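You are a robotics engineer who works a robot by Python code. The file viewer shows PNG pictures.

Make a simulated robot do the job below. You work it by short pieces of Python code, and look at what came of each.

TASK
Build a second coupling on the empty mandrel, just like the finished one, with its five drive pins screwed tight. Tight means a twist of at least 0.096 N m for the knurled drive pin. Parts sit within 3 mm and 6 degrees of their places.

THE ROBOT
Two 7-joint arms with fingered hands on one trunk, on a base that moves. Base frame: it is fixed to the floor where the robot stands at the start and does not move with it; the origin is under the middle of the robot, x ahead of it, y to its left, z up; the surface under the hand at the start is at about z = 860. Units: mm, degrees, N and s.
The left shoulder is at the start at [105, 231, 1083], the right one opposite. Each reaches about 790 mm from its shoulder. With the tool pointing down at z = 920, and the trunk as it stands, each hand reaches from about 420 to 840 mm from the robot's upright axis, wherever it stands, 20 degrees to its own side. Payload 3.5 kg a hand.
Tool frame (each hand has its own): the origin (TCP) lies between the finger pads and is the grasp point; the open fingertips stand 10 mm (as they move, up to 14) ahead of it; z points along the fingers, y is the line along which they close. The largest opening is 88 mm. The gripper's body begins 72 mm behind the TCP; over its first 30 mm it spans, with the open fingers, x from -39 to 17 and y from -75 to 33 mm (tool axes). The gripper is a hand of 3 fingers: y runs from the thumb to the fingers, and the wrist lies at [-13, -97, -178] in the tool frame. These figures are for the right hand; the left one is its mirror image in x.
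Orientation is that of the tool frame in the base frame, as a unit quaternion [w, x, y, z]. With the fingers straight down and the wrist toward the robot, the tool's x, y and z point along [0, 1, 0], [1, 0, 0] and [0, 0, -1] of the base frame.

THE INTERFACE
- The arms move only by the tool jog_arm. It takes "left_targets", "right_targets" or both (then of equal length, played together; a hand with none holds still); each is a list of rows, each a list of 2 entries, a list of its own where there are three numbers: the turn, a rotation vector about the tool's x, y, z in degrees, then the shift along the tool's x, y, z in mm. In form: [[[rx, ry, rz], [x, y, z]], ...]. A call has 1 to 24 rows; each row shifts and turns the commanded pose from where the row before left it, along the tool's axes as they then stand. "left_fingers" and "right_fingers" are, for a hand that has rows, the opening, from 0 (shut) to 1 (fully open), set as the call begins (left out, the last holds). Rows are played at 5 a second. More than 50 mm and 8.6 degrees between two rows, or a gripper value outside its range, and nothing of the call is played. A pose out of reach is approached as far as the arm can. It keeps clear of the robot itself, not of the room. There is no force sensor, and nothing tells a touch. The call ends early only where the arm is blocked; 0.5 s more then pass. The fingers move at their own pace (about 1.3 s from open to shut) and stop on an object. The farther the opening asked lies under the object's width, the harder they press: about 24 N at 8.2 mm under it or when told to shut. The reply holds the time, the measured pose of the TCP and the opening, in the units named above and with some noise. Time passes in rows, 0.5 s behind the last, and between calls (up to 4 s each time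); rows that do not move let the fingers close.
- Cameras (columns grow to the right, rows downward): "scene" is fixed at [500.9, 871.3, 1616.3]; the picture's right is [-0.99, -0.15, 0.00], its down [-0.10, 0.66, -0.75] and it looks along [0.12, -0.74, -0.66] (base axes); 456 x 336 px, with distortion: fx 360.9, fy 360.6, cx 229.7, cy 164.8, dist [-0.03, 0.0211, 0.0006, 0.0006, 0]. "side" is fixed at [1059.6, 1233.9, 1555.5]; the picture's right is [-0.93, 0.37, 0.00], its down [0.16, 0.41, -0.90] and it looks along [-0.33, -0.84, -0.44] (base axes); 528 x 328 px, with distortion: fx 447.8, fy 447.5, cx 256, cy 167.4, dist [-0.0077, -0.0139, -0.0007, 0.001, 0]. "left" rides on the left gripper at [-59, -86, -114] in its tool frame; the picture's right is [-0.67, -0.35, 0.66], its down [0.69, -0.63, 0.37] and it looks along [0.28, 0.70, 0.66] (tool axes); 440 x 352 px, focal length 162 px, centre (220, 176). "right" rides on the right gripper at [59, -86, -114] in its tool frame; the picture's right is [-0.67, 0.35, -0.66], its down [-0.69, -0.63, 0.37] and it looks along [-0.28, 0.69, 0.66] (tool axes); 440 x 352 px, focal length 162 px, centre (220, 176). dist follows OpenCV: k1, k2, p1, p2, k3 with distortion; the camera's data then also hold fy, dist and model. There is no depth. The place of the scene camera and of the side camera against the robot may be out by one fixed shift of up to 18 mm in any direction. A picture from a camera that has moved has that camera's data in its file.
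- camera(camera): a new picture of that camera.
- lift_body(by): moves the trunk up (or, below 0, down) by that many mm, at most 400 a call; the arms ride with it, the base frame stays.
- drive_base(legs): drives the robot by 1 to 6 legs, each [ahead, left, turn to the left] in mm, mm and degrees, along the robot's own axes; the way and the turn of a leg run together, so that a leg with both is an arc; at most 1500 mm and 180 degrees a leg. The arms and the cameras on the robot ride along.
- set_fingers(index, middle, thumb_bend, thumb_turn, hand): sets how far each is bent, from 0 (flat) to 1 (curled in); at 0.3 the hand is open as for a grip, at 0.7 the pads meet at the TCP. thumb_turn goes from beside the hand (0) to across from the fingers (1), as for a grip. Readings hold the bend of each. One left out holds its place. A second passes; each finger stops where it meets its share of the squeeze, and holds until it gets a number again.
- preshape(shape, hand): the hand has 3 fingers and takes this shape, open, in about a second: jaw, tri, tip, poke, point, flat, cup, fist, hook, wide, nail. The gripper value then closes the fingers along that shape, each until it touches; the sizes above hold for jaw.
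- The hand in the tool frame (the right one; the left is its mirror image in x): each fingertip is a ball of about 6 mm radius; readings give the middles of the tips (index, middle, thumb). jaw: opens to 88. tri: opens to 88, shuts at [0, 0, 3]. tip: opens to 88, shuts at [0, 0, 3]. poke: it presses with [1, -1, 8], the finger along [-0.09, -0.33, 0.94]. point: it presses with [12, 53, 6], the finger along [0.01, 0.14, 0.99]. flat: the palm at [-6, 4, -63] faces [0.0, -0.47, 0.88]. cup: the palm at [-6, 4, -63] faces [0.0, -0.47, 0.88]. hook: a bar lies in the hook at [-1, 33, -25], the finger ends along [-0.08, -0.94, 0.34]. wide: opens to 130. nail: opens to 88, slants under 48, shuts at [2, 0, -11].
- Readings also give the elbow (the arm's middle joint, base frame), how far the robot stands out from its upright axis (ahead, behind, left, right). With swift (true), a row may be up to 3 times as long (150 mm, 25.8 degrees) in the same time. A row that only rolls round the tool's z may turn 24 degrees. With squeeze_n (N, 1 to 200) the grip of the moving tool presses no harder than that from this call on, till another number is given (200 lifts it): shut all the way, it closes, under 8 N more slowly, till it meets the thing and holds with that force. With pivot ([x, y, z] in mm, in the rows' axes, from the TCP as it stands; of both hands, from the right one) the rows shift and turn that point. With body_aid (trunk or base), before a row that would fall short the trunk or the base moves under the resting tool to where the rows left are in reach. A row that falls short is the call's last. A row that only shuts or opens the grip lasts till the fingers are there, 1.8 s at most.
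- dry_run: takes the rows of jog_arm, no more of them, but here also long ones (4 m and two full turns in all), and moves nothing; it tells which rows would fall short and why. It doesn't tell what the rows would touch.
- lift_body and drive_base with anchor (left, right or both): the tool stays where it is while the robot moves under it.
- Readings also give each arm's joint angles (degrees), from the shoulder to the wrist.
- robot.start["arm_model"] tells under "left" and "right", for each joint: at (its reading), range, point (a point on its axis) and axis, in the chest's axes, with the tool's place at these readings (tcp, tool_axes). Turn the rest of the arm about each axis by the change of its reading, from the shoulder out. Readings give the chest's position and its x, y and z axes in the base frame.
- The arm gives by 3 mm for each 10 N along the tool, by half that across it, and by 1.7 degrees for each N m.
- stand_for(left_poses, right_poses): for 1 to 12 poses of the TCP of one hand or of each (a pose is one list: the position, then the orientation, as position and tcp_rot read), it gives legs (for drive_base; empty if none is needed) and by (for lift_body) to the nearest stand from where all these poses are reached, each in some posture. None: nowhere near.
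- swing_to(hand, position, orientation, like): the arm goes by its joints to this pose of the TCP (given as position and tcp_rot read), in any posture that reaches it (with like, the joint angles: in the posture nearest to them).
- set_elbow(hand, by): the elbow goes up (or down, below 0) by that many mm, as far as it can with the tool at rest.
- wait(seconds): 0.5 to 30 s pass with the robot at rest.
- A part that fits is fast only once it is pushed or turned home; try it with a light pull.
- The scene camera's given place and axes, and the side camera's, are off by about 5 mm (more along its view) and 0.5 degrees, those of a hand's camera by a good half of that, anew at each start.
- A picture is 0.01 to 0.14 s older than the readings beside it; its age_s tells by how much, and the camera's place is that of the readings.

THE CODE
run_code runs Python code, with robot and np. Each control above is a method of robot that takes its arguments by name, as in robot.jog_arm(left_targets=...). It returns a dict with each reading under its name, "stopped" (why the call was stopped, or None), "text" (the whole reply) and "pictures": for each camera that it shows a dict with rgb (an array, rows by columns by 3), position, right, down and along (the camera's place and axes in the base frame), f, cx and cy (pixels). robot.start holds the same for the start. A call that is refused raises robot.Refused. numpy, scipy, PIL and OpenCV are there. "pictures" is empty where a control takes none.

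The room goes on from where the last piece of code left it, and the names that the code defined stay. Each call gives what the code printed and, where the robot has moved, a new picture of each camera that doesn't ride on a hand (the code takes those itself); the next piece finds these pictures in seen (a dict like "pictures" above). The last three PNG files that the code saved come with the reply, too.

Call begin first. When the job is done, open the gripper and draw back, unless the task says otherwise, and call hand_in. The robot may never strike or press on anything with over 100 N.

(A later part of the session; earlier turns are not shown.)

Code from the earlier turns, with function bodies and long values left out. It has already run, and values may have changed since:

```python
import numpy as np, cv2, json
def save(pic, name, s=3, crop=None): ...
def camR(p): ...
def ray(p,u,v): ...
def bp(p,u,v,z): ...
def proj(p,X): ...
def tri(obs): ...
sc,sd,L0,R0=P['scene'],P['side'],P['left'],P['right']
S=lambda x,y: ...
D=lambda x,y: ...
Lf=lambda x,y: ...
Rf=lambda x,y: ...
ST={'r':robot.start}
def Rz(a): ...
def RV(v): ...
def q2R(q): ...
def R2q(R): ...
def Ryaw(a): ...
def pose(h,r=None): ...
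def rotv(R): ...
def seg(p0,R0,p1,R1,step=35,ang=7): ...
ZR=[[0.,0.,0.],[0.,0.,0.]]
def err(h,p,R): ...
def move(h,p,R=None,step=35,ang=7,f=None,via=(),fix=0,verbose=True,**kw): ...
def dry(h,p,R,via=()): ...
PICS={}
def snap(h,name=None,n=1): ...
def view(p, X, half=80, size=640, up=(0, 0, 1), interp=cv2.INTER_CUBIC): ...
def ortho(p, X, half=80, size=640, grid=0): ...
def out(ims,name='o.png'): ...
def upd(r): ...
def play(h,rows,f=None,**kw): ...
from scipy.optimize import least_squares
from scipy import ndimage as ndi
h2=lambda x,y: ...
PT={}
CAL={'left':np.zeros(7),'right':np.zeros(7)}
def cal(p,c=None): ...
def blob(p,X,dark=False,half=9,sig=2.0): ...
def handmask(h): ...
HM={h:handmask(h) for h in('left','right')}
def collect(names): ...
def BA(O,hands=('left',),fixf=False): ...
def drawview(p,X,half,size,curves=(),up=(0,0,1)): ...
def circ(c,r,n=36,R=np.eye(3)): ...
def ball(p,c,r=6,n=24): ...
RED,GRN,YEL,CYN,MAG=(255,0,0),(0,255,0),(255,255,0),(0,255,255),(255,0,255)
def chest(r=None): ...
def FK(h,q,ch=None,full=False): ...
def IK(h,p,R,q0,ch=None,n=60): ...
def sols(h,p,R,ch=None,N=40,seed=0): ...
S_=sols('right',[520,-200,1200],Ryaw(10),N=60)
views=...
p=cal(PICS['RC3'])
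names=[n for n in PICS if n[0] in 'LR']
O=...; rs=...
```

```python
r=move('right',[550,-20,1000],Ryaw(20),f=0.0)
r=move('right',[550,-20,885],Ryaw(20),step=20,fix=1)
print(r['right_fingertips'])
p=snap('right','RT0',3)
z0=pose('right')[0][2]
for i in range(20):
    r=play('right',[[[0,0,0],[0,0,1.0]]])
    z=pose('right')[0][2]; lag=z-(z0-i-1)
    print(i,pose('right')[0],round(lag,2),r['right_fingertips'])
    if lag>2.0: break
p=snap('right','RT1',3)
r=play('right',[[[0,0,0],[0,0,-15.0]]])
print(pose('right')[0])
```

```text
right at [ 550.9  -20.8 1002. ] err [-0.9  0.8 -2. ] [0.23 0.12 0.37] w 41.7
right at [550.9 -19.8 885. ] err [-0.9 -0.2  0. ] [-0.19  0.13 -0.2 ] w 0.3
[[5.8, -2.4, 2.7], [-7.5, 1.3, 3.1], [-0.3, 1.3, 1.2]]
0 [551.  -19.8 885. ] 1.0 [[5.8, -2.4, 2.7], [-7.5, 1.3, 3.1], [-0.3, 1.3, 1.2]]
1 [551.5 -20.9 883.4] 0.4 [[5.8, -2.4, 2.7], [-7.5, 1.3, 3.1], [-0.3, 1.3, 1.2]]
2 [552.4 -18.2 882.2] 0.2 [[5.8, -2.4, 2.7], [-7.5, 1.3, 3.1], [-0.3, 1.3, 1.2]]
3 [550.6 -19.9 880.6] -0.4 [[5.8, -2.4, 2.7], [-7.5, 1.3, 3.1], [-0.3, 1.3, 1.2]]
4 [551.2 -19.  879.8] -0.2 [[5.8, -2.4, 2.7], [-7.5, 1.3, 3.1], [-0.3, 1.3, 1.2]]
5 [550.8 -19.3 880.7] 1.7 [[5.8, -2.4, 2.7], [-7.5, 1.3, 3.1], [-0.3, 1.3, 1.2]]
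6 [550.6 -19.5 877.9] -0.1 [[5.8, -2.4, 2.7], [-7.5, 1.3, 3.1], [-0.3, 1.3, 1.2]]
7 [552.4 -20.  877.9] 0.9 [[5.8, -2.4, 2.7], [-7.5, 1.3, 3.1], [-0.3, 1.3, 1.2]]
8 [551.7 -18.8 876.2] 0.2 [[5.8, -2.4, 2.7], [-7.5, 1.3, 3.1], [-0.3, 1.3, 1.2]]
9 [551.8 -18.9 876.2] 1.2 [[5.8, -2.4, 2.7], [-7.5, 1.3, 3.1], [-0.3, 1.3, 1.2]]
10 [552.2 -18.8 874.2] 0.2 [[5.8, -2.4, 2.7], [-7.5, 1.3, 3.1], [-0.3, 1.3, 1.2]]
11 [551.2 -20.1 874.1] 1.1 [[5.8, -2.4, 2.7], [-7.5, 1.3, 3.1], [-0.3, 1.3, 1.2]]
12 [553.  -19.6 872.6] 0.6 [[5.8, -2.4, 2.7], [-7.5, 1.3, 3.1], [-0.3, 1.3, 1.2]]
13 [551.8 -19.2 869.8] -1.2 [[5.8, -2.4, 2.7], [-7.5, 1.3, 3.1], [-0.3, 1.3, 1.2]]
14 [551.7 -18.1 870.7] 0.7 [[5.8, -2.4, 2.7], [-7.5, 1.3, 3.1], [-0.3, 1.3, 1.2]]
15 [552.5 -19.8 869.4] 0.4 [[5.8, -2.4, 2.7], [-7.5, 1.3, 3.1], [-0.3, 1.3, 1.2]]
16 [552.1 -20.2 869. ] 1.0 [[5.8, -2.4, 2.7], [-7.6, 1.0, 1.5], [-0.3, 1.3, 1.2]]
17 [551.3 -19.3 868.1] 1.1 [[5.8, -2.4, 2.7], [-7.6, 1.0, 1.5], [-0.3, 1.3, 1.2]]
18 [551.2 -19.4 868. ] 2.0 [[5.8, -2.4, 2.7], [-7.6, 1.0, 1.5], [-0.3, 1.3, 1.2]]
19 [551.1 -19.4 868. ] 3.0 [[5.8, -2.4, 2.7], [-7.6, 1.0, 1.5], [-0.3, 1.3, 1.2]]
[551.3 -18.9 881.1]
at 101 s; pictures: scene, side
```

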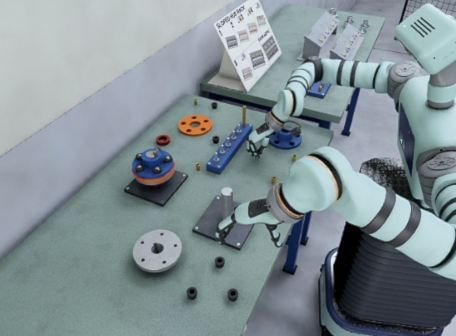

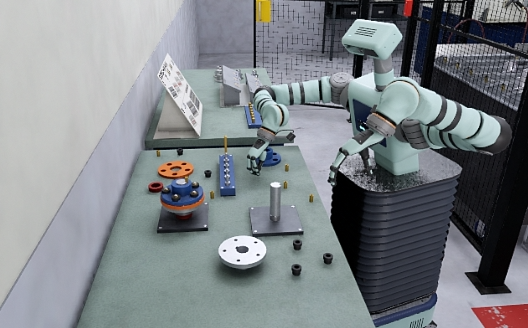

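```python
r=move('right',[520,-60,1030],Ryaw(20),f=1.0,via=[([550,-20,1000],Ryaw(20))])
def adj(q,d):
    q=dict(q); Rc=camR(q).T; R2=RV(d[3:6])@Rc
    piv=q.get('tcp',q['position']); q['position']=piv+RV(d[3:6])@(np.array(q['position'])-piv)+d[:3]; q['right'],q['down'],q['along']=R2.T
    if 'tcp' in q: q['tcp']=q['tcp']+d[:3]; q['R']=RV(d[3:6])@q['R']
    return q
from scipy.sparse import lil_matrix
def BA2(O,zfix=None):
    hands=('left','right'); ks=sorted(set(o[1] for o in O)); vs=sorted(set(o[0] for o in O))
    nk=len(ks); byv={v:[o for o in O if o[0]==v] for v in vs}
    def un(x): return {h:np.r_[x[6*i:6*i+6],0] for i,h in enumerate(hands)},{k:x[12+3*i:15+3*i] for i,k in enumerate(ks)},{v:x[12+3*nk+6*i:18+3*nk+6*i] for i,v in enumerate(vs)}
    def res(x):
        C,Pn,Dv=un(x); r=[]
        for v in vs:
            q=adj(cal(PICS[v],C[PICS[v]['hand']]),Dv[v]); e=(proj(q,[Pn[o[1]] for o in byv[v]])-np.array([o[2] for o in byv[v]]))/0.2
            n=np.linalg.norm(e,axis=1,keepdims=True)+1e-9; r.append((e/n*np.sqrt(4*np.log1p(n*n/4))).ravel())
        pr=[Dv[v]/np.array([.7,.7,.7,.12,.12,.12]) for v in vs]+[C[h][:6]/np.array([4,4,8,.5,.5,.5]) for h in hands]
        ex=[(Pn[k][2]-Pn['M1'][2])/0.1 for k in('M2','M3','M4','F1','F2')]
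        if zfix: ex.append((Pn['M1'][2]-zfix)/0.05)
        return np.r_[np.concatenate(r),np.ravel(pr),ex]
    x0=np.r_[CAL['left'][:6],CAL['right'][:6],np.ravel([PT[k] for k in ks]),np.zeros(6*len(vs))]
    s=least_squares(res,x0,max_nfev=25); return un(s.x)+(s,)
names=[n for n in PICS if n[0] in 'LR' and not n.startswith('RT')]
O=[o for o in collect(names) if o[1]!='F3']
C,Pn,DV,s=BA2(O); print(C,Pn); print(np.std(list(DV.values()),0), np.median(np.abs(s.fun[:2*len(O)]))*0.2)
CAL.update(C); PT.update(Pn); PT.pop('F3',None)
def cam(n): return adj(cal(PICS[n]),DV[n]) if n in DV else cal(PICS[n])
def ncc(a,b):
    a=a.astype(np.float32).mean(2);b=b.astype(np.float32).mean(2)
    a=ndi.gaussian_filter(a,1.5)-ndi.gaussian_filter(a,6);b=ndi.gaussian_filter(b,1.5)-ndi.gaussian_filter(b,6)
    return (a*b).sum()/np.sqrt((a*a).sum()*(b*b).sum())
for a,b,xy in [('LC0','LC7',(590,130)),('LC1','LC3',(590,130)),('RD0','RD1',(715,170)),('LC9','LC10',(680,400)),('RD0','LC0',(590,130)),('LC8','LC10',(680,400))]:
    zs=np.arange(854,870,0.5); sc_=[ncc(ortho(cam(a),[*xy,z],25,100),ortho(cam(b),[*xy,z],25,100)) for z in zs]
    print(a,b,zs[np.argmax(sc_)],max(sc_))
```

```text
right at [ 519.   -60.2 1029.1] err [1.  0.2 0.9] [0.13 0.19 0.3 ] w 86.6
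{'left': array([ 1.68,  1.14, -4.91, -0.17,  0.18,  0.27,  0.  ]), 'right': array([ 2.04, -0.96, -2.73, -0.23,  0.33, -0.22,  0.  ])} {'F1': array([799.81, 215.09, 872.86]), 'F2': array([764.23,  98.27, 872.86]), 'G1': array([794.18, 380.27, 899.91]), 'G2': array([754.11, 347.71, 899.73]), 'G3': array([710.93, 376.01, 899.72]), 'G4': array([724.44, 425.88, 899.8 ]), 'G5': array([775.73, 428.06, 899.97]), 'K1': array([695.48,  49.14, 888.58]), 'K2': array([662.6 ,  59.23, 888.68]), 'K3': array([ 592.32, -175.04,  888.01]), 'K4': array([ 625.04, -184.94,  888.26]), 'M1': array([679.07, 293.08, 872.88]), 'M2': array([643.75, 176.56, 872.85]), 'M3': array([527.07, 211.86, 872.86]), 'M4': array([562.47, 328.55, 872.93])}
[0.49 0.51 0.44 0.04 0.05 0.07] 0.06411508318217259
LC0 LC7 860.5 0.9609828
LC1 LC3 859.5 0.7989041
RD0 RD1 858.5 0.8631323
LC9 LC10 860.5 0.8464506
RD0 LC0 860.0 0.83291376
LC8 LC10 860.0 0.8908469
at 103 s; pictures: scene, side
```

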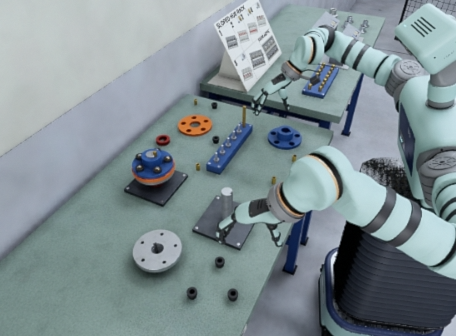

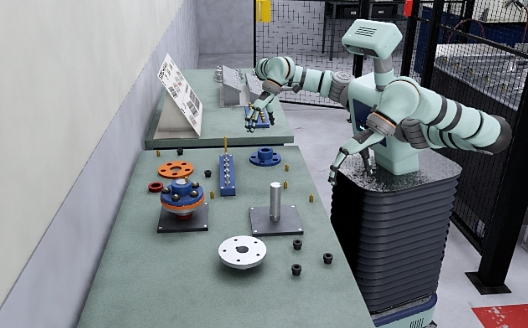

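```python
def samp(im,uv):
    return np.stack([ndi.map_coordinates(im[...,c].astype(np.float32),[uv[...,1],uv[...,0]],order=1,mode='nearest') for c in range(3)],-1)
def edgepts(q,pts,tan,w=2.5,mask=None,thr=4):
    uv=proj(q,pts); t=proj(q,pts+tan*0.2)-uv; t/=np.linalg.norm(t,axis=1,keepdims=True)+1e-9; n=np.stack([t[:,1],-t[:,0]],1)
    s=np.arange(-w-1,w+1.01,0.2); pr=samp(q['rgb'],uv[:,None]+s[None,:,None]*n[:,None]); pr=np.sqrt(pr+4)*16
    g=np.linalg.norm(ndi.gaussian_filter1d(pr,2.5,axis=1,order=1),axis=2)*5
    gg=g*(np.abs(s)<=w)*np.exp(-0.5*(s/(w*1.0))**2); i=gg.argmax(1); k=np.arange(len(i))
    for it in range(3):
        i=np.clip(i+np.sign(g[k,np.clip(i+1,0,len(s)-1)]-g[k,i]).clip(0,1).astype(int)-np.sign(g[k,np.clip(i-1,0,len(s)-1)]-g[k,i]).clip(0,1).astype(int),1,len(s)-2)
    a,b,c=g[k,i-1],g[k,i],g[k,i+1]; d=s[i]+0.2*np.clip(0.5*(a-c)/(a-2*b+c-1e-9),-1,1)
    H,W=q['rgb'].shape[:2]
    ok=(b>thr)&(np.abs(d)<w)&(uv[:,0]>3)&(uv[:,0]<W-4)&(uv[:,1]>3)&(uv[:,1]<H-4)&(((pts-q['position'])@q['along'])>20)
    if mask is not None: ok&=mask[np.clip(uv[:,1],0,H-1).astype(int),np.clip(uv[:,0],0,W-1).astype(int)]==0
    return uv+d[:,None]*n,n,ok,b
def fitcirc(cams,c,r,arc='all',fix='',ws=(3,2,1.2),n=48,span=80):
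    x=np.r_[c,r].astype(float); free=[i for i,k in enumerate('xyzr') if k not in fix]; t=np.linspace(0,2*np.pi,n,endpoint=False)
    U=np.stack([np.cos(t),np.sin(t),0*t],1); T=np.stack([-np.sin(t),np.cos(t),0*t],1)
    for w in ws:
        E=[]
        for q in cams:
            e,nn,ok,b=edgepts(q,x[:3]+x[3]*U,T,w,q.get('mask'))
            dv=(q['position']-x[:3])[:2]; cs=U[:,:2]@dv/np.linalg.norm(dv)
            if arc=='near': ok&=cs>np.cos(np.radians(span))
            if arc=='far': ok&=cs<-np.cos(np.radians(span))
            E.append((q,e,nn,ok))
        def res(y):
            z=x.copy(); z[free]=y
            return np.r_[np.concatenate([((proj(q,z[:3]+z[3]*U)-e)*nn).sum(1)[ok] for q,e,nn,ok in E]),(y-x[free])*0.02]
        s=least_squares(res,x[free],loss='cauchy',f_scale=0.25); x[free]=s.x
    return x,round(float(np.median(np.abs(s.fun))),2),len(s.fun)
def cm(n):
    q=cam(n); q['mask']=HM[PICS[n]['hand']]; return q
MC=np.mean([PT['M%d'%i] for i in(1,2,3,4)],0)[:2]; print(MC)
mv=['L7','LC0','LC1','LC7','LC8','RD0','RD1','RD5']
x,*a=fitcirc([cm(n) for n in mv],[*MC,980],15,'far',ws=(5,4,3,2,1.2)); print(x,a)
out([[drawview(cam(n),[*MC,972],30,400,[(circ(x[:3],x[3]),RED)]) for n in mv[:4]],[drawview(cam(n),[*MC,972],30,400,[(circ(x[:3],x[3]),RED)]) for n in mv[4:]]])
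```

```text
[603.09 252.51]
[603.31 253.09 982.45  13.9 ] [0.19, 174]
at 103 s; pictures: o.png
```

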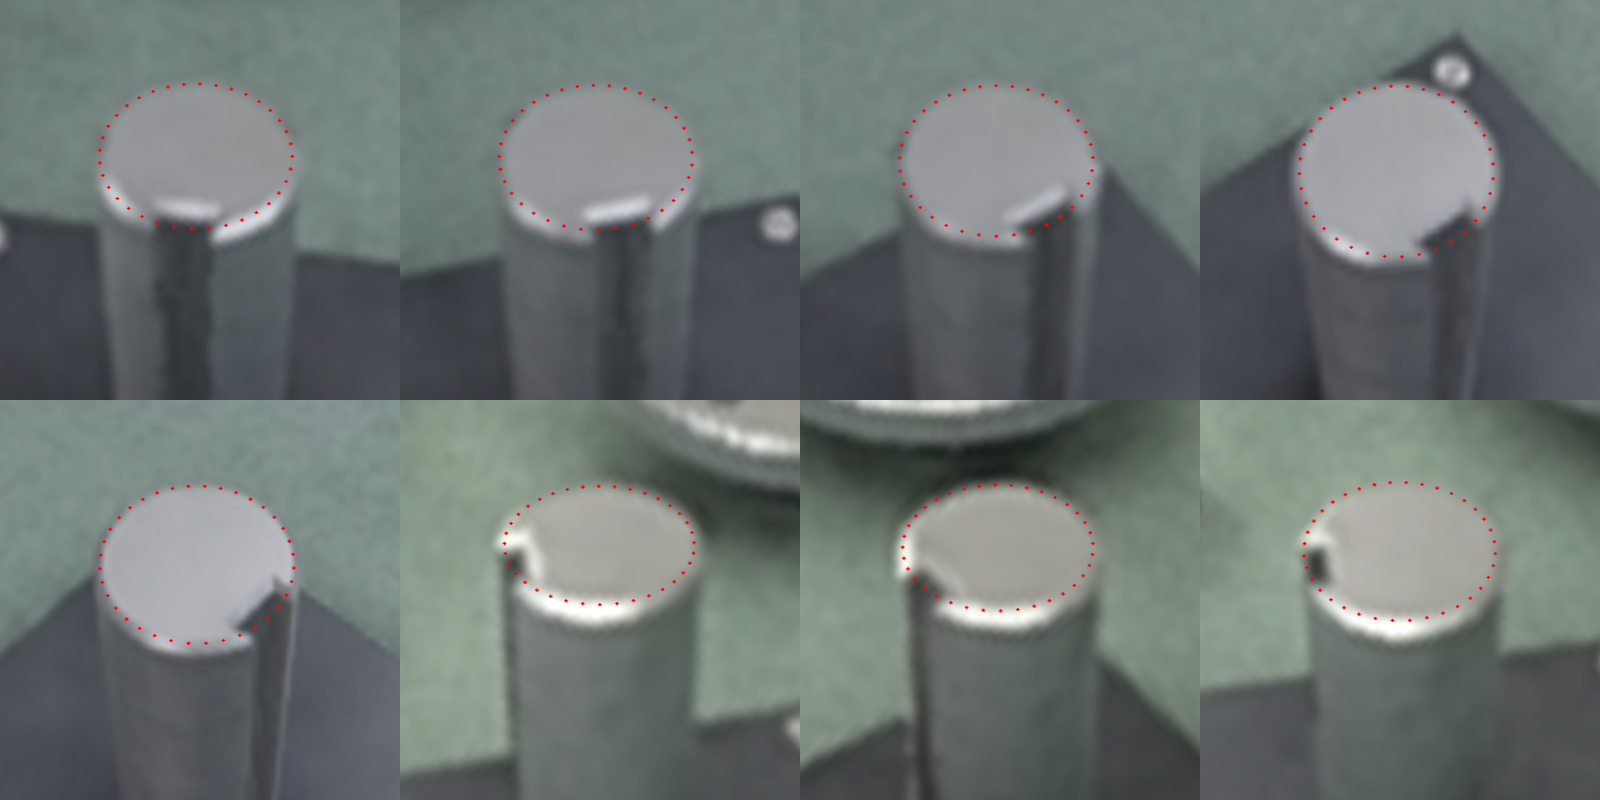

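```python
d=(PT['F1']-PT['F2'])[:2]; d/=np.linalg.norm(d); FC=(PT['F1']+PT['F2'])[:2]/2+61*np.array([d[1],-d[0]]); print('FC',FC,np.degrees(np.arctan2(d[1],d[0])))
KA=163.1
def pol(c,r,a,z): return np.array([c[0]+r*np.cos(np.radians(a)),c[1]+r*np.sin(np.radians(a)),z])
# ruler of heights on the near side, at the flange radius
ims=[]
for n in ['L3','RC3']:
    q=cam(n); a=np.degrees(np.arctan2(*(q['position'][:2]-FC)[::-1]))
    cur=[(circ([*FC,982],14),RED),(circ([*FC,980],28),RED),(circ([*FC,945],62,72),YEL)]
    cur+=[([pol(FC,62,a,z) for z in range(900,951,5)],MAG)]
    ims.append(drawview(q,[*FC,940],75,800,cur))
out(ims)
```

```text
FC [840.37 138.91] 73.06132389747485
at 103 s; pictures: o.png
```

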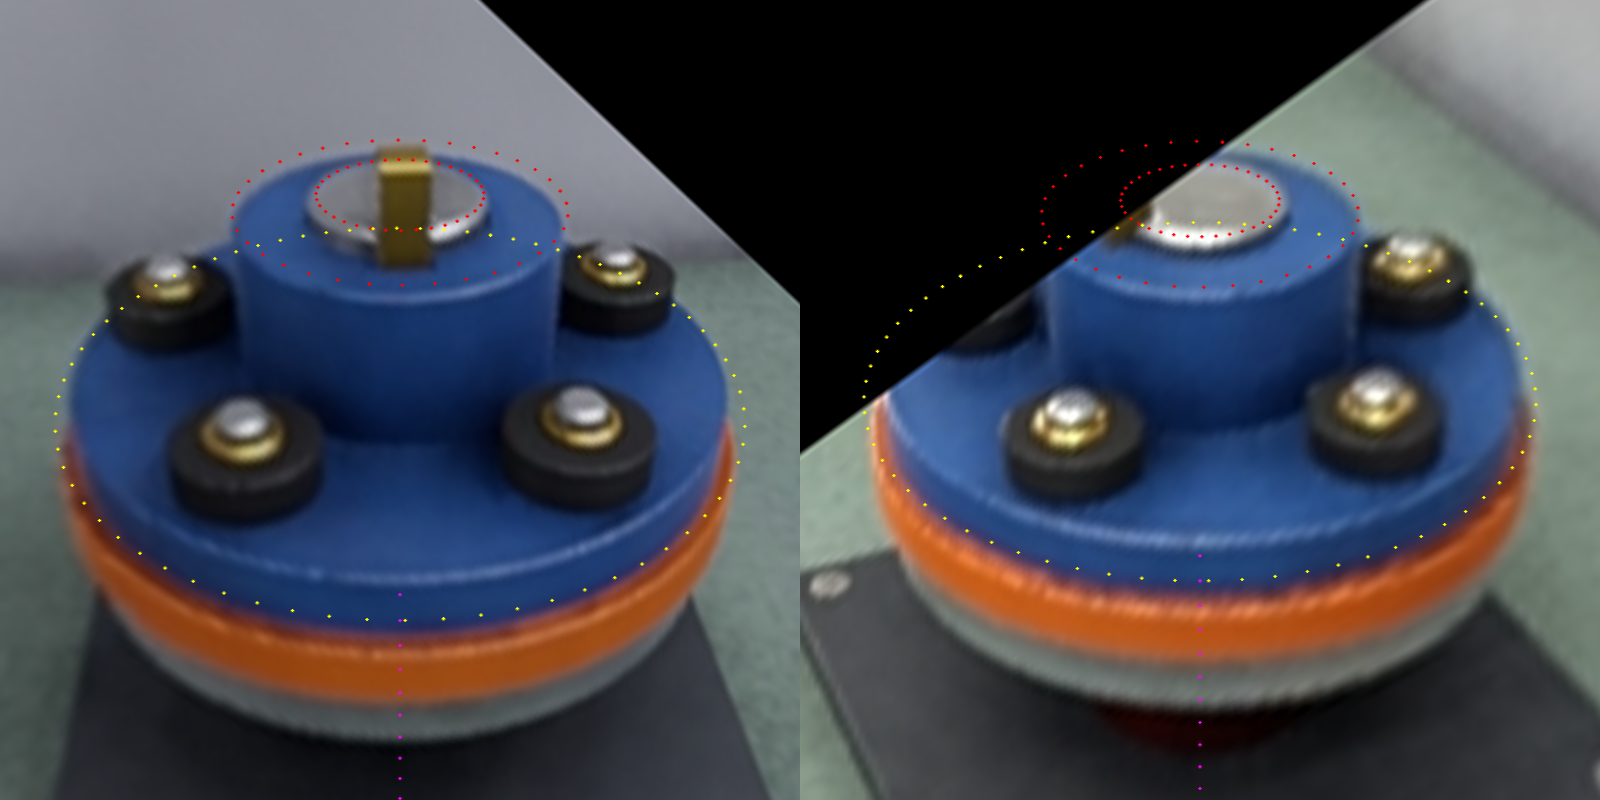

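```python
fv=[cm(n) for n in ['L1','L3','RC3','LC4','L4','RC4','L7']]
for nm,z,r_,arc in [('boss top',977.5,27.5,'all'),('blue flange top',950,59.5,'near'),('orange top',938,62,'near'),('orange bottom',926,62,'near'),('grey bottom',913,60,'near')]:
    print(nm,fitcirc(fv,[*FC,z],r_,arc,fix='xy',ws=(2,1.2,1.2),span=100 if 'top' in nm else 70,n=90))
for k in range(5):
    a=KA+36+72*k
    print('bush',k,fitcirc([cm(n) for n in ['L1','L2','L3','RC3']],pol(FC,44,a,958),11.5,'far',ws=(2,1.2),span=100), pol(FC,44,a,958))
GC=np.mean([PT['G%d'%i] for i in range(1,6)],0); print('GC',GC,[ (round(np.linalg.norm((PT['G%d'%i]-GC)[:2]),2),round(np.degrees(np.arctan2(*(PT['G%d'%i]-GC)[1::-1])),1)) for i in range(1,6)])
gv=[cm(n) for n in ['L1','LC1','LC8','LC9','LC10']]
print('grey top',fitcirc(gv,GC,60,'far',span=110))
print('grey bore',fitcirc(gv,GC,15.5,'near',span=90))
ov=[cm(n) for n in ['RC0','RC1','RC2','RC3','RC4','RC5','RD7']]
print('orange',fitcirc(ov,[794,-174,872],62,'far',ws=(5,3,2,1.2),span=100))
print('red',fitcirc(ov,[879,-66,872],24,'far',ws=(4,3,2,1.2),span=100))
bv=[cm(n) for n in ['RC0','RC1','RD8','RD7']]
print('blue boss',fitcirc(bv,[470,-149,897],27.5,'all',ws=(8,5,3,2,1.2)))
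out([ortho(cam('LC9'),GC,70,500,10),ortho(cam('RC2'),[794,-174,872],70,500,10),ortho(cam('RC0'),[470,-149,897],70,500,10)])
```

```text
boss top (array([840.37, 138.91, 977.13,  28.18]), 0.28, 550)
blue flange top (array([840.37, 138.91, 948.41,  58.58]), 0.25, 312)
orange top (array([840.37, 138.91, 940.65,  60.06]), 0.46, 325)
orange bottom (array([840.37, 138.91, 929.26,  61.76]), 0.26, 226)
grey bottom (array([840.37, 138.91, 914.91,  58.6 ]), 0.18, 242)
bush 0 (array([799.46, 124.77, 958.02,  11.78]), 0.16, 107) [798.8  124.51 958.  ]
bush 1 (array([841.37,  95.56, 958.66,  11.63]), 0.18, 104) [841.22  94.92 958.  ]
bush 2 (array([884.65, 126.02, 957.03,  11.38]), 0.17, 83) [882.47 126.12 958.  ]
bush 3 (array([866.53, 175.38, 958.06,  11.28]), 0.12, 77) [865.55 174.99 958.  ]
bush 4 (array([814.12, 174.09, 957.57,  12.05]), 0.18, 80) [813.83 174.   958.  ]
GC [751.88 391.58 899.82] [(np.float64(43.79), np.float64(-15.0)), (np.float64(43.94), np.float64(-87.1)), (np.float64(43.81), np.float64(-159.2)), (np.float64(43.92), np.float64(128.7)), (np.float64(43.58), np.float64(56.8))]
grey top (array([752.62, 391.84, 899.73,  58.97]), 0.12, 127)
grey bore (array([752.36, 391.69, 900.37,  14.84]), 0.09, 122)
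orange (array([ 796.32, -177.33,  868.95,   62.91]), 0.17, 142)
red (array([883.49, -68.83, 867.66,  23.29]), 0.31, 99)
blue boss (array([ 466.8, -147.9,  899.1,   27.9]), 0.28, 187)
at 103 s; pictures: o.png
```

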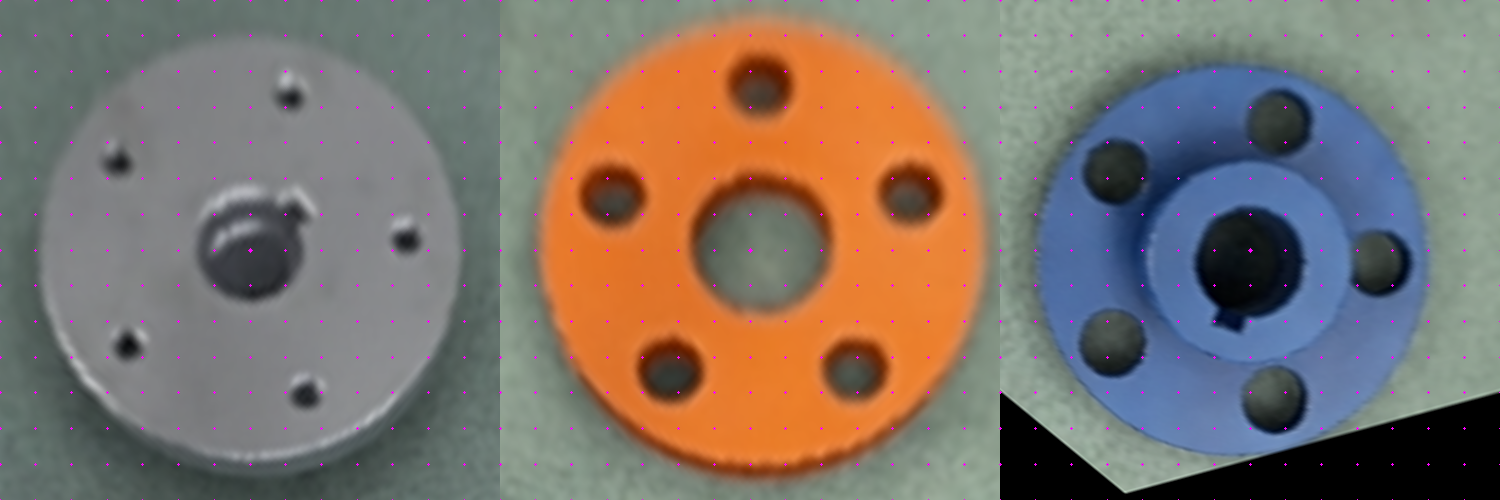

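```python
def ruler(q,c,r,z0,z1,st=4):
    a=np.degrees(np.arctan2(*(q['position'][:2]-np.array(c[:2]))[::-1])); return ([pol(c,r,a,z) for z in np.arange(z0,z1+.1,st)],MAG)
ims=[]
q=cam('LC10'); ims.append(drawview(q,[*FC,890],50,400,[(circ([*FC,872],24),YEL),ruler(q,FC,24,872,900)]))
q=cam('L7'); ims.append(drawview(q,[*FC,890],50,400,[(circ([*FC,872],24),YEL),ruler(q,FC,24,872,900)]))
q=cam('L7'); ims.append(drawview(q,[*MC,885],30,400,[(circ([*MC,872],15),YEL),ruler(q,MC,15,872,900)]))
q=cam('RD1'); ims.append(drawview(q,[*MC,885],30,400,[(circ([*MC,872],15),YEL),ruler(q,MC,15,872,900)]))
im2=[]
for n in ['L3','L1','RC2','RC3']:
    q=cam(n); im2.append(drawview(q,[882,-68,866],35,400,[]))
out([ims,im2])
```

```text
at 103 s; pictures: o.png
```

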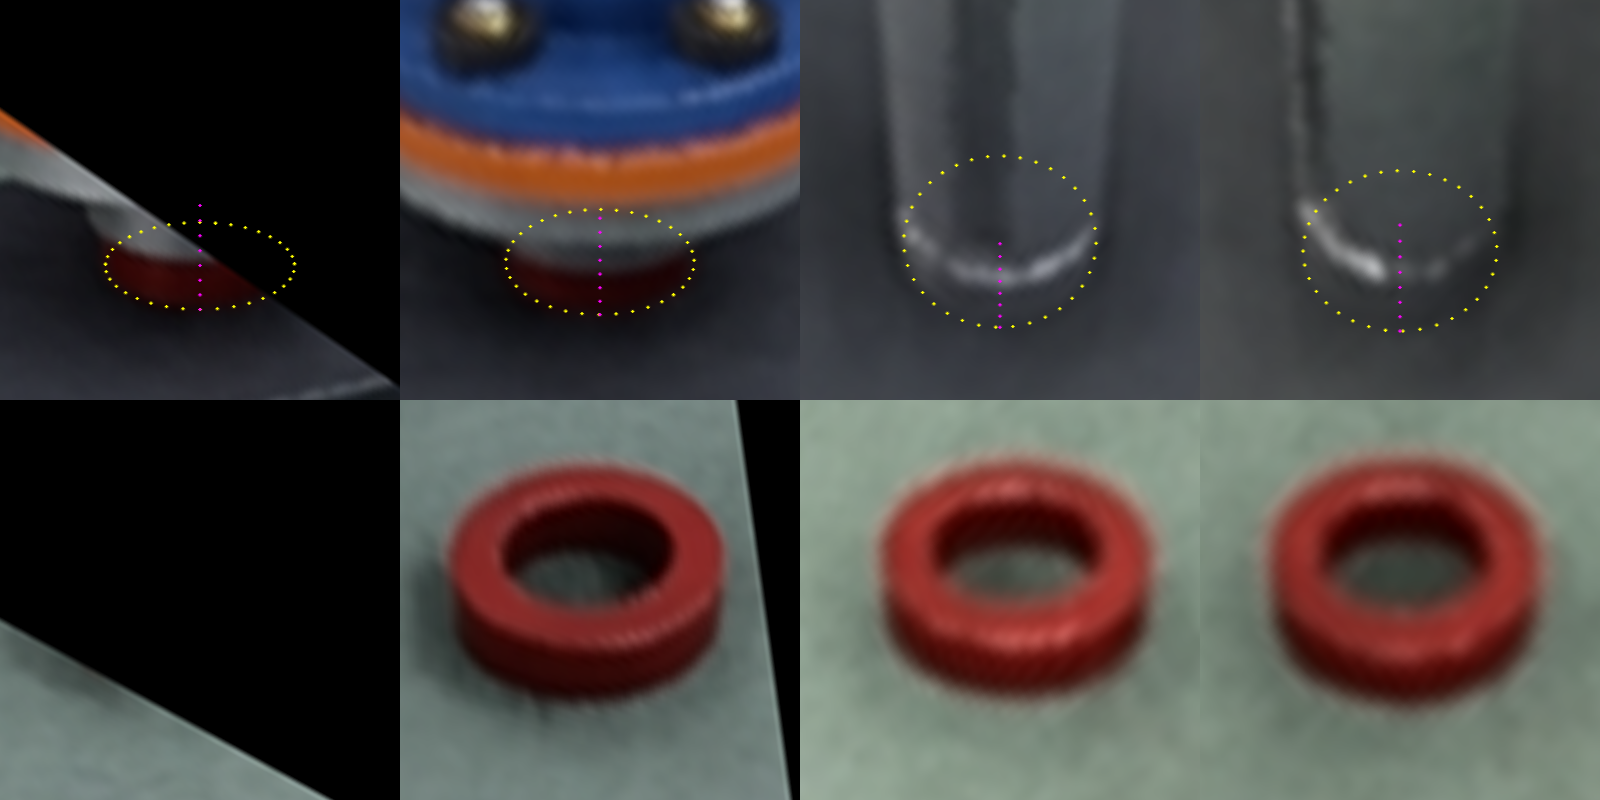

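```python
for nm,pp,yw in [('red',[882,-68,872],10),('orange',[796,-177,868],0),('slvE',[830,-325,876],-10),('bushE',[750,-305,876],-10),('mandrel',[603,252,1000],50),('mandrel',[603,252,885],50)]:
    print(nm,dry('right',pp,Ryaw(yw)).split('\n')[:-1])
for nm,pp,yw in [('red',[882,-68,872],-20),('grey',[752,392,895],0),('grey',[752,392,895],60),('grey',[752,392,895],-60),('key',[615,-160,960],-50)]:
    print(nm,dry('left',pp,Ryaw(yw)).split('\n')[:-1])
print(ST['r']['chest position'],ST['r']['chest axes'],ST['r']['stands out'],ST['r']['robot x, y, heading'])
q=cam('L7'); print('edge',bp(q,*h2(270,637),860),bp(q,*h2(879,573),860))
q=cal(dict(R0,hand='right')); print('edge',[bp(q,(x+.5)/3-.5,(y+.5)/3-.5,860) for x,y in [(0,922),(112,1055),(300,932),(700,540),(360,0)]])
```

```text
red ['right hand would fall short: row 2 (row 2: the arm is stretched; short by 119.0 mm and 2.0 degrees; no clear posture reaches the last pose from here; it does with the base 100.0 mm ahead and 0.0 to the left and the trunk moved by -150.0; with body_aid the robot looks for a place from which the rows are in reach)']
orange ['right hand would fall short: row 2 (row 2: the arm is stretched; short by 5.0 mm and 0.0 degrees; the last pose is in reach with the trunk moved by -150.0 mm; with body_aid the robot looks for a place from which the rows are in reach)']
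slvE ['right hand would fall short: row 2 (row 2: the arm is stretched; short by 54.0 mm and 4.0 degrees; the last pose is in reach with the trunk moved by -100.0 mm; with body_aid the robot looks for a place from which the rows are in reach)']
bushE ['every row is in reach']
mandrel ["right hand would fall short: row 2 (row 2: the arm would meet the robot's body; short by 29.0 mm and 3.0 degrees; no clear posture reaches the last pose from here; it does with the base 100.0 mm ahead and 0.0 to the left; it does with the tool turned by [23.0, -19.0, 0.0] degrees about the base axes; with body_aid the robot looks for a place from which the rows are in reach)"]
mandrel ["right hand would fall short: row 2 (row 2: the arm would meet the robot's body; short by 17.0 mm and 1.0 degrees; no clear posture reaches the last pose from here; it does with the base 100.0 mm ahead and 0.0 to the left; it does with the tool turned by [23.0, -19.0, 0.0] degrees about the base axes; with body_aid the robot looks for a place from which the rows are in reach)"]
red ['left hand would fall short: row 3 (row 3: the arm is stretched; short by 200.0 mm and 5.0 degrees; no clear posture reaches the last pose from here; it does with the base 200.0 mm ahead and 0.0 to the left and the trunk moved by -150.0; with body_aid the robot looks for a place from which the rows are in reach)']
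grey ['every row is in reach']
grey ['every row is in reach']
grey ['left hand would fall short: row 2 (row 2: the arm is stretched; short by 79.0 mm and 15.0 degrees; no clear posture reaches the last pose from here; it does with the base 100.0 mm ahead and 0.0 to the left and the trunk moved by -150.0; with body_aid the robot looks for a place from which the rows are in reach)']
key ['left hand would fall short: row 3 (row 3: the arm would meet the other arm; short by 75.0 mm and 5.0 degrees; the last pose is in reach with the trunk moved by -100.0 mm; with body_aid the robot looks for a place from which the rows are in reach)']
[46.1, 1.1, 1067.3] [[0.9697, -0.0001, -0.2442], [-0.0002, 1.0, -0.0009], [0.2442, 0.0009, 0.9697]] [585.0, 234.0, 582.0, 441.0] [2.0, -2.7, 0.3]
edge [609.77 816.74 860.  ] [435.15 248.45 860.  ]
edge [array([ 320.48, -131.15,  860.  ]), array([ 296.11, -213.91,  860.  ]), array([ 362.83, -255.47,  860.  ]), array([ 891.66, -399.32,  860.  ]), array([1137.49,  415.22,  860.  ])]
at 103 s; pictures: scene, side
```

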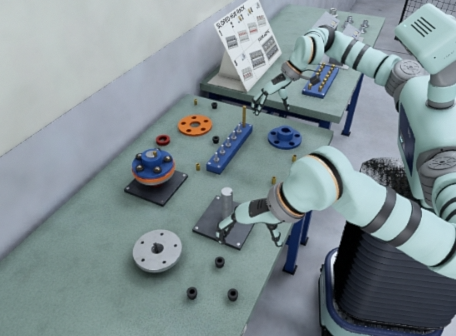

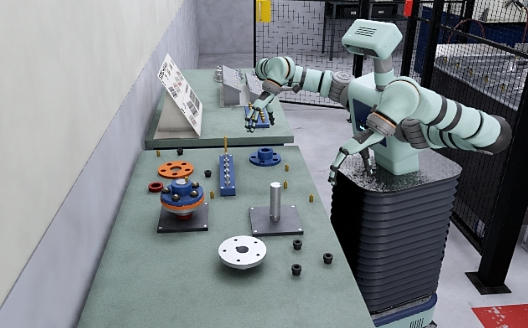

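```python
r=move('right',[500,-150,1110],Ryaw(10))
r=move('left',[500,280,1110],Ryaw(0))
r=upd(robot.drive_base(legs=[[0.292*280,0.956*280,0]]))
print(r['text'])
```

```text
right at [ 501.  -150.7 1109.9] err [-1.   0.7  0.1] [ 0.1  -0.24 -0.23] w 86.6
left at [ 497.7  279.9 1112.2] err [ 2.3  0.1 -2.2] [-0.08 -0.08 -0.16] w 87.5
clock: 108.2
left_position: [580.9, 549.8, 1110.0]
left_tcp_rot: [-0.001, 0.706, 0.708, -0.001]
left_gripper_width: 87.5
left_shape: jaw
left_bend: [0.3, 0.3, 0.3, 0.97]
left_fingertips: [[-5.0, 49.1, 1.5], [9.2, 49.5, 3.0], [0.4, -50.4, 1.1]]
left_joint angles: [96.6, 89.6, -42.4, 114.4, 125.0, -112.1, 86.8]
left_elbow: [321.4, 760.0, 1159.7]
right_position: [583.8, 118.7, 1109.6]
right_tcp_rot: [0.0, 0.641, 0.767, -0.002]
right_gripper_width: 86.6
right_shape: jaw
right_bend: [0.32, 0.3, 0.3, 0.98]
right_fingertips: [[5.6, 46.6, 2.2], [-9.5, 49.4, 2.6], [0.2, -50.8, 0.7]]
right_joint angles: [111.9, 72.6, -55.7, 114.0, 122.8, -110.0, 94.0]
right_elbow: [389.6, -163.5, 1186.2]
trunk travel left (down, up): [-151.0, 304.0]
robot x, y, heading: [85.5, 268.6, -0.2]
stands out: [567.0, 250.0, 561.0, 495.0]
chest position: [128.8, 270.5, 1067.8]
chest axes: [[0.9696, -0.0023, -0.2448], [0.0021, 1.0, -0.0014], [0.2448, 0.0008, 0.9696]]
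at 108 s; pictures: scene, side
```

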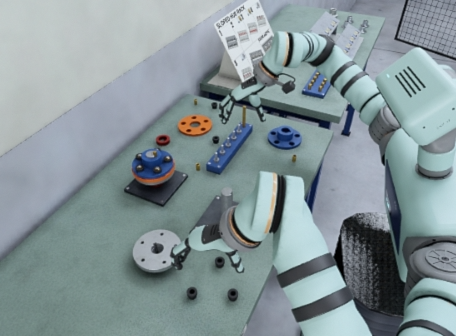

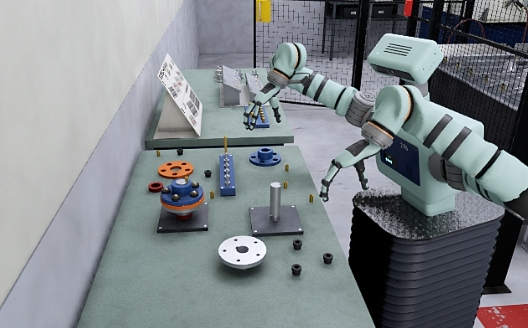

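```python
LM={k:PT[k].copy() for k in PT if k[0] in 'MFK'}
def ortho_R(R):
    U,_,Vt=np.linalg.svd(R); return U@Vt
EST={h:[*pose(h)] for h in('left','right')}
def sync(h): EST[h]=[*pose(h)]
def refine(p,skip=(),verbose=True):
    q0=cal(p); q=q0; d=np.zeros(6); O=[]
    hm=HM[p['hand']]
    for it in range(2):
        O=[]
        for k,X in LM.items():
            if k in skip: continue
            uv=proj(q,X)[0]
            if not(7<uv[0]<432 and 7<uv[1]<344): continue
            if np.linalg.norm(X-q['position'])>520: continue
            b=blob(q,X,half=8 if it==0 else 7)
            if b is None or b[1]<25 or hm[int(np.clip(b[0][1],0,351)),int(np.clip(b[0][0],0,439))]: continue
            if np.linalg.norm(b[0]-proj(q,X)[0])>(3.0 if it==0 else 1.0): continue
            O.append((k,b[0]))
        if not O: break
        def res(d):
            e=(proj(adj(q0,d),[LM[k] for k,_ in O])-np.array([u for _,u in O]))/0.15
            n=np.linalg.norm(e,axis=1,keepdims=True)+1e-9
            return np.r_[(e/n*np.sqrt(6*np.log1p(n*n/6))).ravel(),d/np.array([.8,.8,.8,.08,.08,.1])]
        e0=lambda d: np.r_[((proj(adj(q0,d),[LM[k] for k,_ in O])-np.array([u for _,u in O]))/0.5).ravel(),d/np.array([.8,.8,.8,.08,.08,.1])]
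        if it==0: d=least_squares(e0,d,loss='soft_l1').x
        s=least_squares(res,d); d=s.x; q=adj(q0,d)
    q['mask']=hm; q['nlm']=len(O); q['h']=p['hand']
    if O:
        q['sd']=np.sqrt(np.diag(np.linalg.inv(s.jac.T@s.jac)))[:3]
        rr=np.linalg.norm(proj(q,[LM[k] for k,_ in O])-np.array([u for _,u in O]),axis=1)
        if verbose: print('  loc',p['hand'],' '.join(k for k,_ in O),'d',d[:3],'res',np.round(np.median(rr),2),'sd',q['sd'],'tcp',q['tcp'],'-EST',q['tcp']-EST[p['hand']][0])
    else:
        q['sd']=np.ones(3)*.8
        if verbose: print('  loc',p['hand'],'no landmarks; tcp',q['tcp'],'-EST',q['tcp']-EST[p['hand']][0])
    return q
def loc(h,take=True,n=2,skip=(),verbose=True):
    q=refine(snap(h,n=n),skip,verbose)
    if take:
        k=0.7**2/(0.7**2+q['sd']**2); EST[h][0]=EST[h][0]+k*(q['tcp']-EST[h][0]) if np.linalg.norm(q['tcp']-EST[h][0])<3 else q['tcp'].copy()
        EST[h][1]=RV(0.7*rotv(q['R']@EST[h][1].T))@EST[h][1]
    return q
def run(h,rows,f=None,**kw):
    r=None
    for i in range(0,len(rows),24):
        rr=rows[i:i+24]; a={h+'_targets':rr}
        if f is not None and i==0: a[h+'_fingers']=float(f)
        r=upd(robot.jog_arm(**a,**kw))
        if r.get('stopped') or r['short']:
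            sync(h); raise RuntimeError('move fell short at %s'%pose(h)[0])
        p,R=EST[h]
        for w,t in rr: p=p+R@np.array(t); R=R@RV(w)
        EST[h]=[p,ortho_R(R)]
    return r
def go(h,p,R=None,step=35,ang=7,f=None,via=(),free=True,v=True,**kw):
    p0,R0=EST[h]
    if R is None: R=R0
    rows=[]
    for pv,Rv in list(via)+[(p,R)]:
        Rv=R0 if Rv is None else Rv
        rows+=seg(p0,R0,pv,Rv,step,ang); p0,R0=np.array(pv,float),Rv
    far=np.linalg.norm(np.array(p)-EST[h][0])>60
    r=run(h,rows,f,**kw); e,w=err(h,*EST[h])
    if free and far:
        EST[h][0]=EST[h][0]-0.35*e; EST[h][1]=RV(-0.8*w)@EST[h][1]
    if v: print(h,'->',np.array(p,float),'read-cmd',-e,-w,'w',r[h+'_gripper_width'])
    return r
def rel(h,d,**kw): return go(h,EST[h][0]+np.array(d,float),None,**kw)
def grip(h,f,n=None,rows=1):
    kw={} if n is None else {'squeeze_n':n}
    r=run(h,[ZR]*rows,f,**kw); print('  grip',h,r[h+'_gripper_width'],r[h+'_fingertips']); return r
def yawof(R): return np.degrees(np.arctan2(R[1,1],R[0,1]))
q=loc('left'); q=loc('right')
for nm,pp,yw in [('red',[882,-68,872],-10),('red',[882,-68,930],-10),('orange',[796,-177,868],-20),('slvE',[830,-325,876],-30),('bushE',[750,-305,876],-30),('mandrel',[603,252,1000],20),('mandrel',[603,252,885],20),('blue',[467,-148,890],-20)]:
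    print(nm,dry('right',pp,Ryaw(yw)).split('\n')[:-1])
```

```text
loc left M1 d [ 0.27 -0.18  0.24] res 0.03 sd [0.56 0.54 0.7 ] tcp [ 581.17  549.62 1110.24] -EST [ 0.27 -0.18  0.24]
  loc right M1 M2 M3 M4 F1 F2 K1 K2 K3 d [-0.96  0.17 -0.88] res 0.14 sd [0.3  0.32 0.29] tcp [ 582.84  118.87 1108.72] -EST [-0.96  0.17 -0.88]
red ['right hand would fall short: row 2 (row 2: the arm is stretched; short by 17.0 mm and 1.0 degrees; the last pose is in reach with the trunk moved by -50.0 mm; with body_aid the robot looks for a place from which the rows are in reach)']
red ['right hand would fall short: row 2 (row 2: the arm is stretched; short by 17.0 mm and 1.0 degrees; the last pose is in reach with the trunk moved by -50.0 mm; with body_aid the robot looks for a place from which the rows are in reach)']
orange ['every row is in reach']
slvE ['right hand would fall short: row 2 (row 2: the arm is stretched; short by 65.0 mm and 4.0 degrees; no clear posture reaches the last pose from here; it does with the base 71.0 mm ahead and -71.0 to the left; with body_aid the robot looks for a place from which the rows are in reach)']
bushE ['every row is in reach']
mandrel ['every row is in reach']
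mandrel ['every row is in reach']
blue ['every row is in reach']
at 108 s; pictures: scene, side
```

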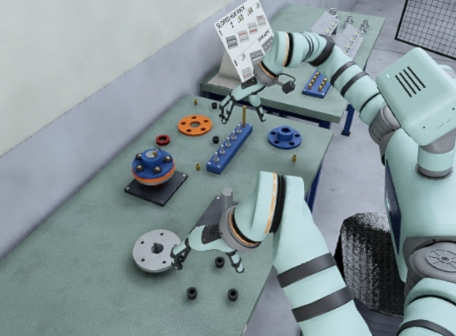

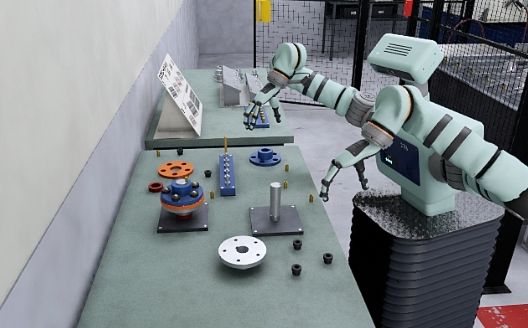

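```python
go('right',[600,80,1110],Ryaw(0))
Rl=Ryaw(-90)@RV([-25,0,0]); Cc=np.array([600,340,1150.]); pl=Cc-Rl@np.array([-59,-86,-114.]); print(pl)
print(dry('left',pl,Rl))
```

```text
right -> [ 600.   80. 1110.] read-cmd [ 0.3 -0.9  0.9] [-0.08  0.08  0.16] w 86.6
[ 659.    213.88 1083.03]
every row is in reach
left fingertips at the last pose, as now bent (base frame): [[653.0, 170.0, 1102.0], [667.0, 168.0, 1101.0], [658.0, 260.0, 1061.0]]
at 110 s; pictures: scene, side
```

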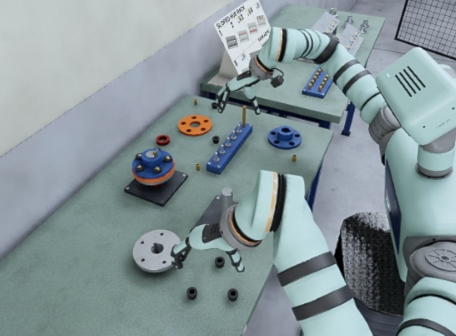

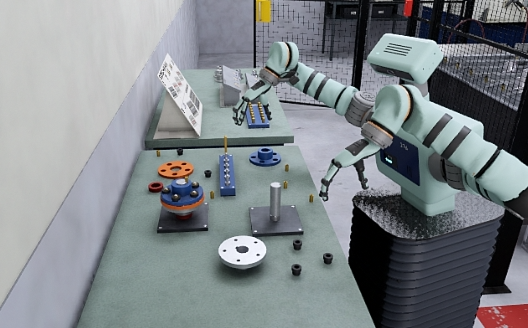

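```python
go('left',pl,Rl,f=0.1)
def plane(p,X,ex,ey,half,size,grid=10):
    g=(np.arange(size)-(size-1)/2)*2*half/size
    G=np.array(X)+g[None,:,None]*ex+g[:,None,None]*ey
    uv=proj(p,G.reshape(-1,3)).reshape(size,size,2).astype(np.float32)
    im=cv2.remap(p['rgb'],uv[...,0],uv[...,1],cv2.INTER_CUBIC)
    return im
def handside(label):
    q=cal(snap('left',n=2)); p,R=EST['right']; half=80; size=480; s=size/2/half
    im=plane(q,p+R@np.array([0,0,-50.]),-R[:,1],R[:,2],half,size)
    for y in range(-70,80,10):
        for z in range(-120,21,10):
            cv2.circle(im,(int(size/2-y*s),int(size/2+(z+50)*s)),2 if (y%50==0 and z%50==0) else 1,MAG if y else YEL,-1)
    for t in ST['r']['right_fingertips']: cv2.circle(im,(int(size/2-t[1]*s),int(size/2+(t[2]+50)*s)),int(6*s),RED,1)
    cv2.putText(im,label,(5,470),0,0.7,(255,255,255),2); return im
ims=[]
for w in (48,18,8):
    grip('right',w/88,rows=3); ims.append(handside('jaw %d'%w))
r=upd(robot.preshape(shape='wide',hand='right')); print(r['right_fingertips'],r['right_gripper_width'],r['right_bend'])
ims.append(handside('wide'))
grip('right',118/130,rows=3); ims.append(handside('wide 118'))
r=upd(robot.preshape(shape='tri',hand='right')); print(r['right_fingertips'],r['right_gripper_width'],r['right_bend'])
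grip('right',18/88,rows=3); ims.append(handside('tri 18'))
out([ims[:3],ims[3:]])
```

```text
left -> [ 659.    213.88 1083.03] read-cmd [-0.4  -1.68  1.47] [ 0.04 -0.41 -0.26] w 7.6
  grip right 47.3 [[5.1, 30.1, 2.8], [-9.1, 30.6, 4.2], [0.6, -31.3, 1.3]]
  grip right 17.5 [[5.6, 14.5, 4.2], [-9.0, 15.0, 2.7], [0.0, -16.1, 2.2]]
  grip right 8.2 [[4.6, 9.4, 4.0], [-9.5, 9.4, 2.9], [0.0, -10.4, 1.6]]
[[6.5, 69.4, -11.1], [-11.1, 65.7, -7.7], [-0.3, -68.3, -10.2]] 124.7 [0.14, 0.19, 0.01, 1.0]
  grip right 117.3 [[5.0, 64.0, -6.0], [-9.8, 64.8, -5.2], [0.1, -65.2, -7.8]]
[[7.8, 49.9, 2.1], [-6.9, 49.4, 3.4], [0.2, -50.8, 1.5]] 86.3 [0.31, 0.3, 0.3, 0.97]
  grip right 19.8 [[7.7, 13.9, 3.3], [-7.2, 14.8, 2.7], [0.3, -15.0, 2.2]]
at 124 s; pictures: scene, side, o.png
```

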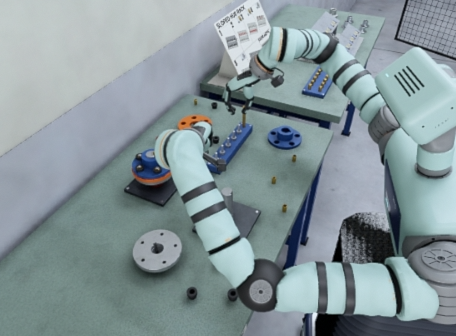

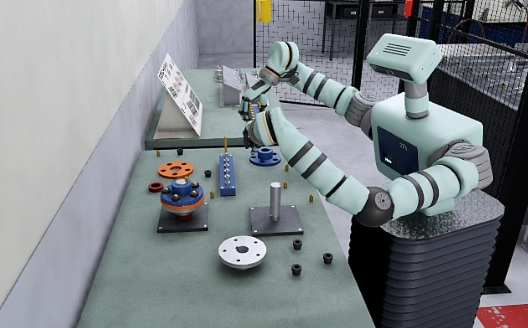

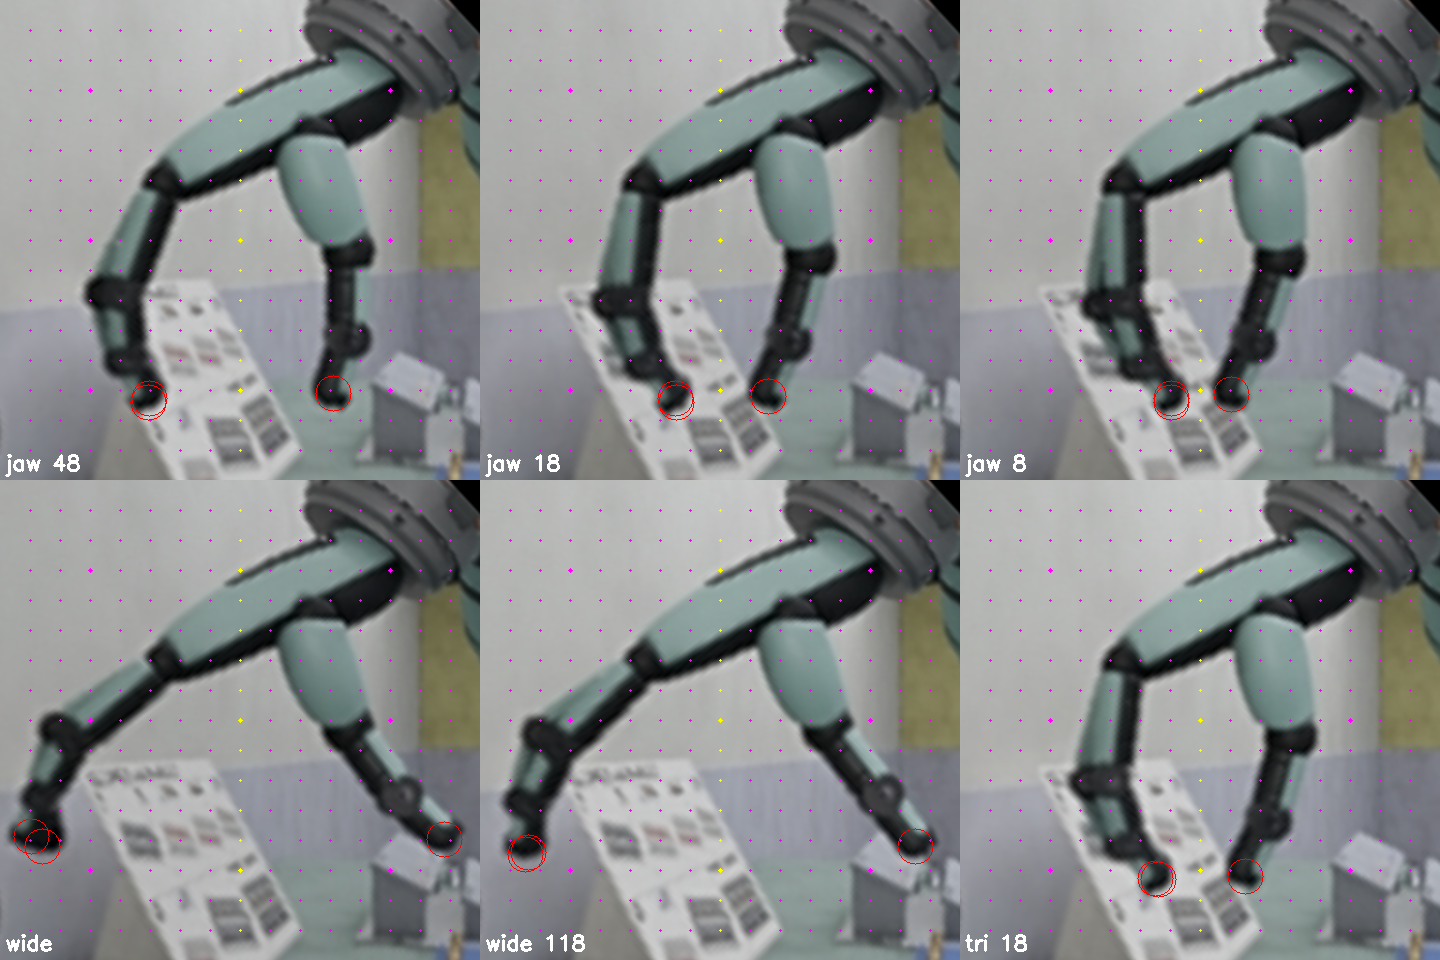

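```python
go('left',[620,560,1180],Ryaw(0),f=0.5)
upd(robot.preshape(shape='tri',hand='right'))
go('right',[640,20,1180],Ryaw(-10))
r=upd(robot.lift_body(by=-100)); sync('left'); sync('right')
print(r['chest position'],r['chest axes'],r['left_position'],r['right_position'],r['right_elbow'],r['stands out'])
print(dry('right',[882,-68,872],Ryaw(-10),via=[([860,-68,960],Ryaw(-10))]))
```

```text
left -> [ 620.  560. 1180.] read-cmd [-0.5 -2.6  1.5] [-0.    0.49 -0.08] w 42.8
right -> [ 640.   20. 1180.] read-cmd [ 0.4 -1.   0.2] [ 0.1   0.24 -0.07] w 87.8
[179.0, 270.2, 951.3] [[0.9111, -0.0021, -0.4122], [0.0022, 1.0, -0.0001], [0.4122, -0.0008, 0.9111]] [616.0, 558.7, 1081.6] [638.0, 19.6, 1082.0] [391.2, -173.8, 1108.6] [618.0, 250.0, 542.0, 509.0]
every row is in reach
right fingertips at the last pose, as now bent (base frame): [[934.0, -69.0, 869.0], [932.0, -84.0, 868.0], [835.0, -60.0, 870.0]]
at 133 s; pictures: scene, side
```

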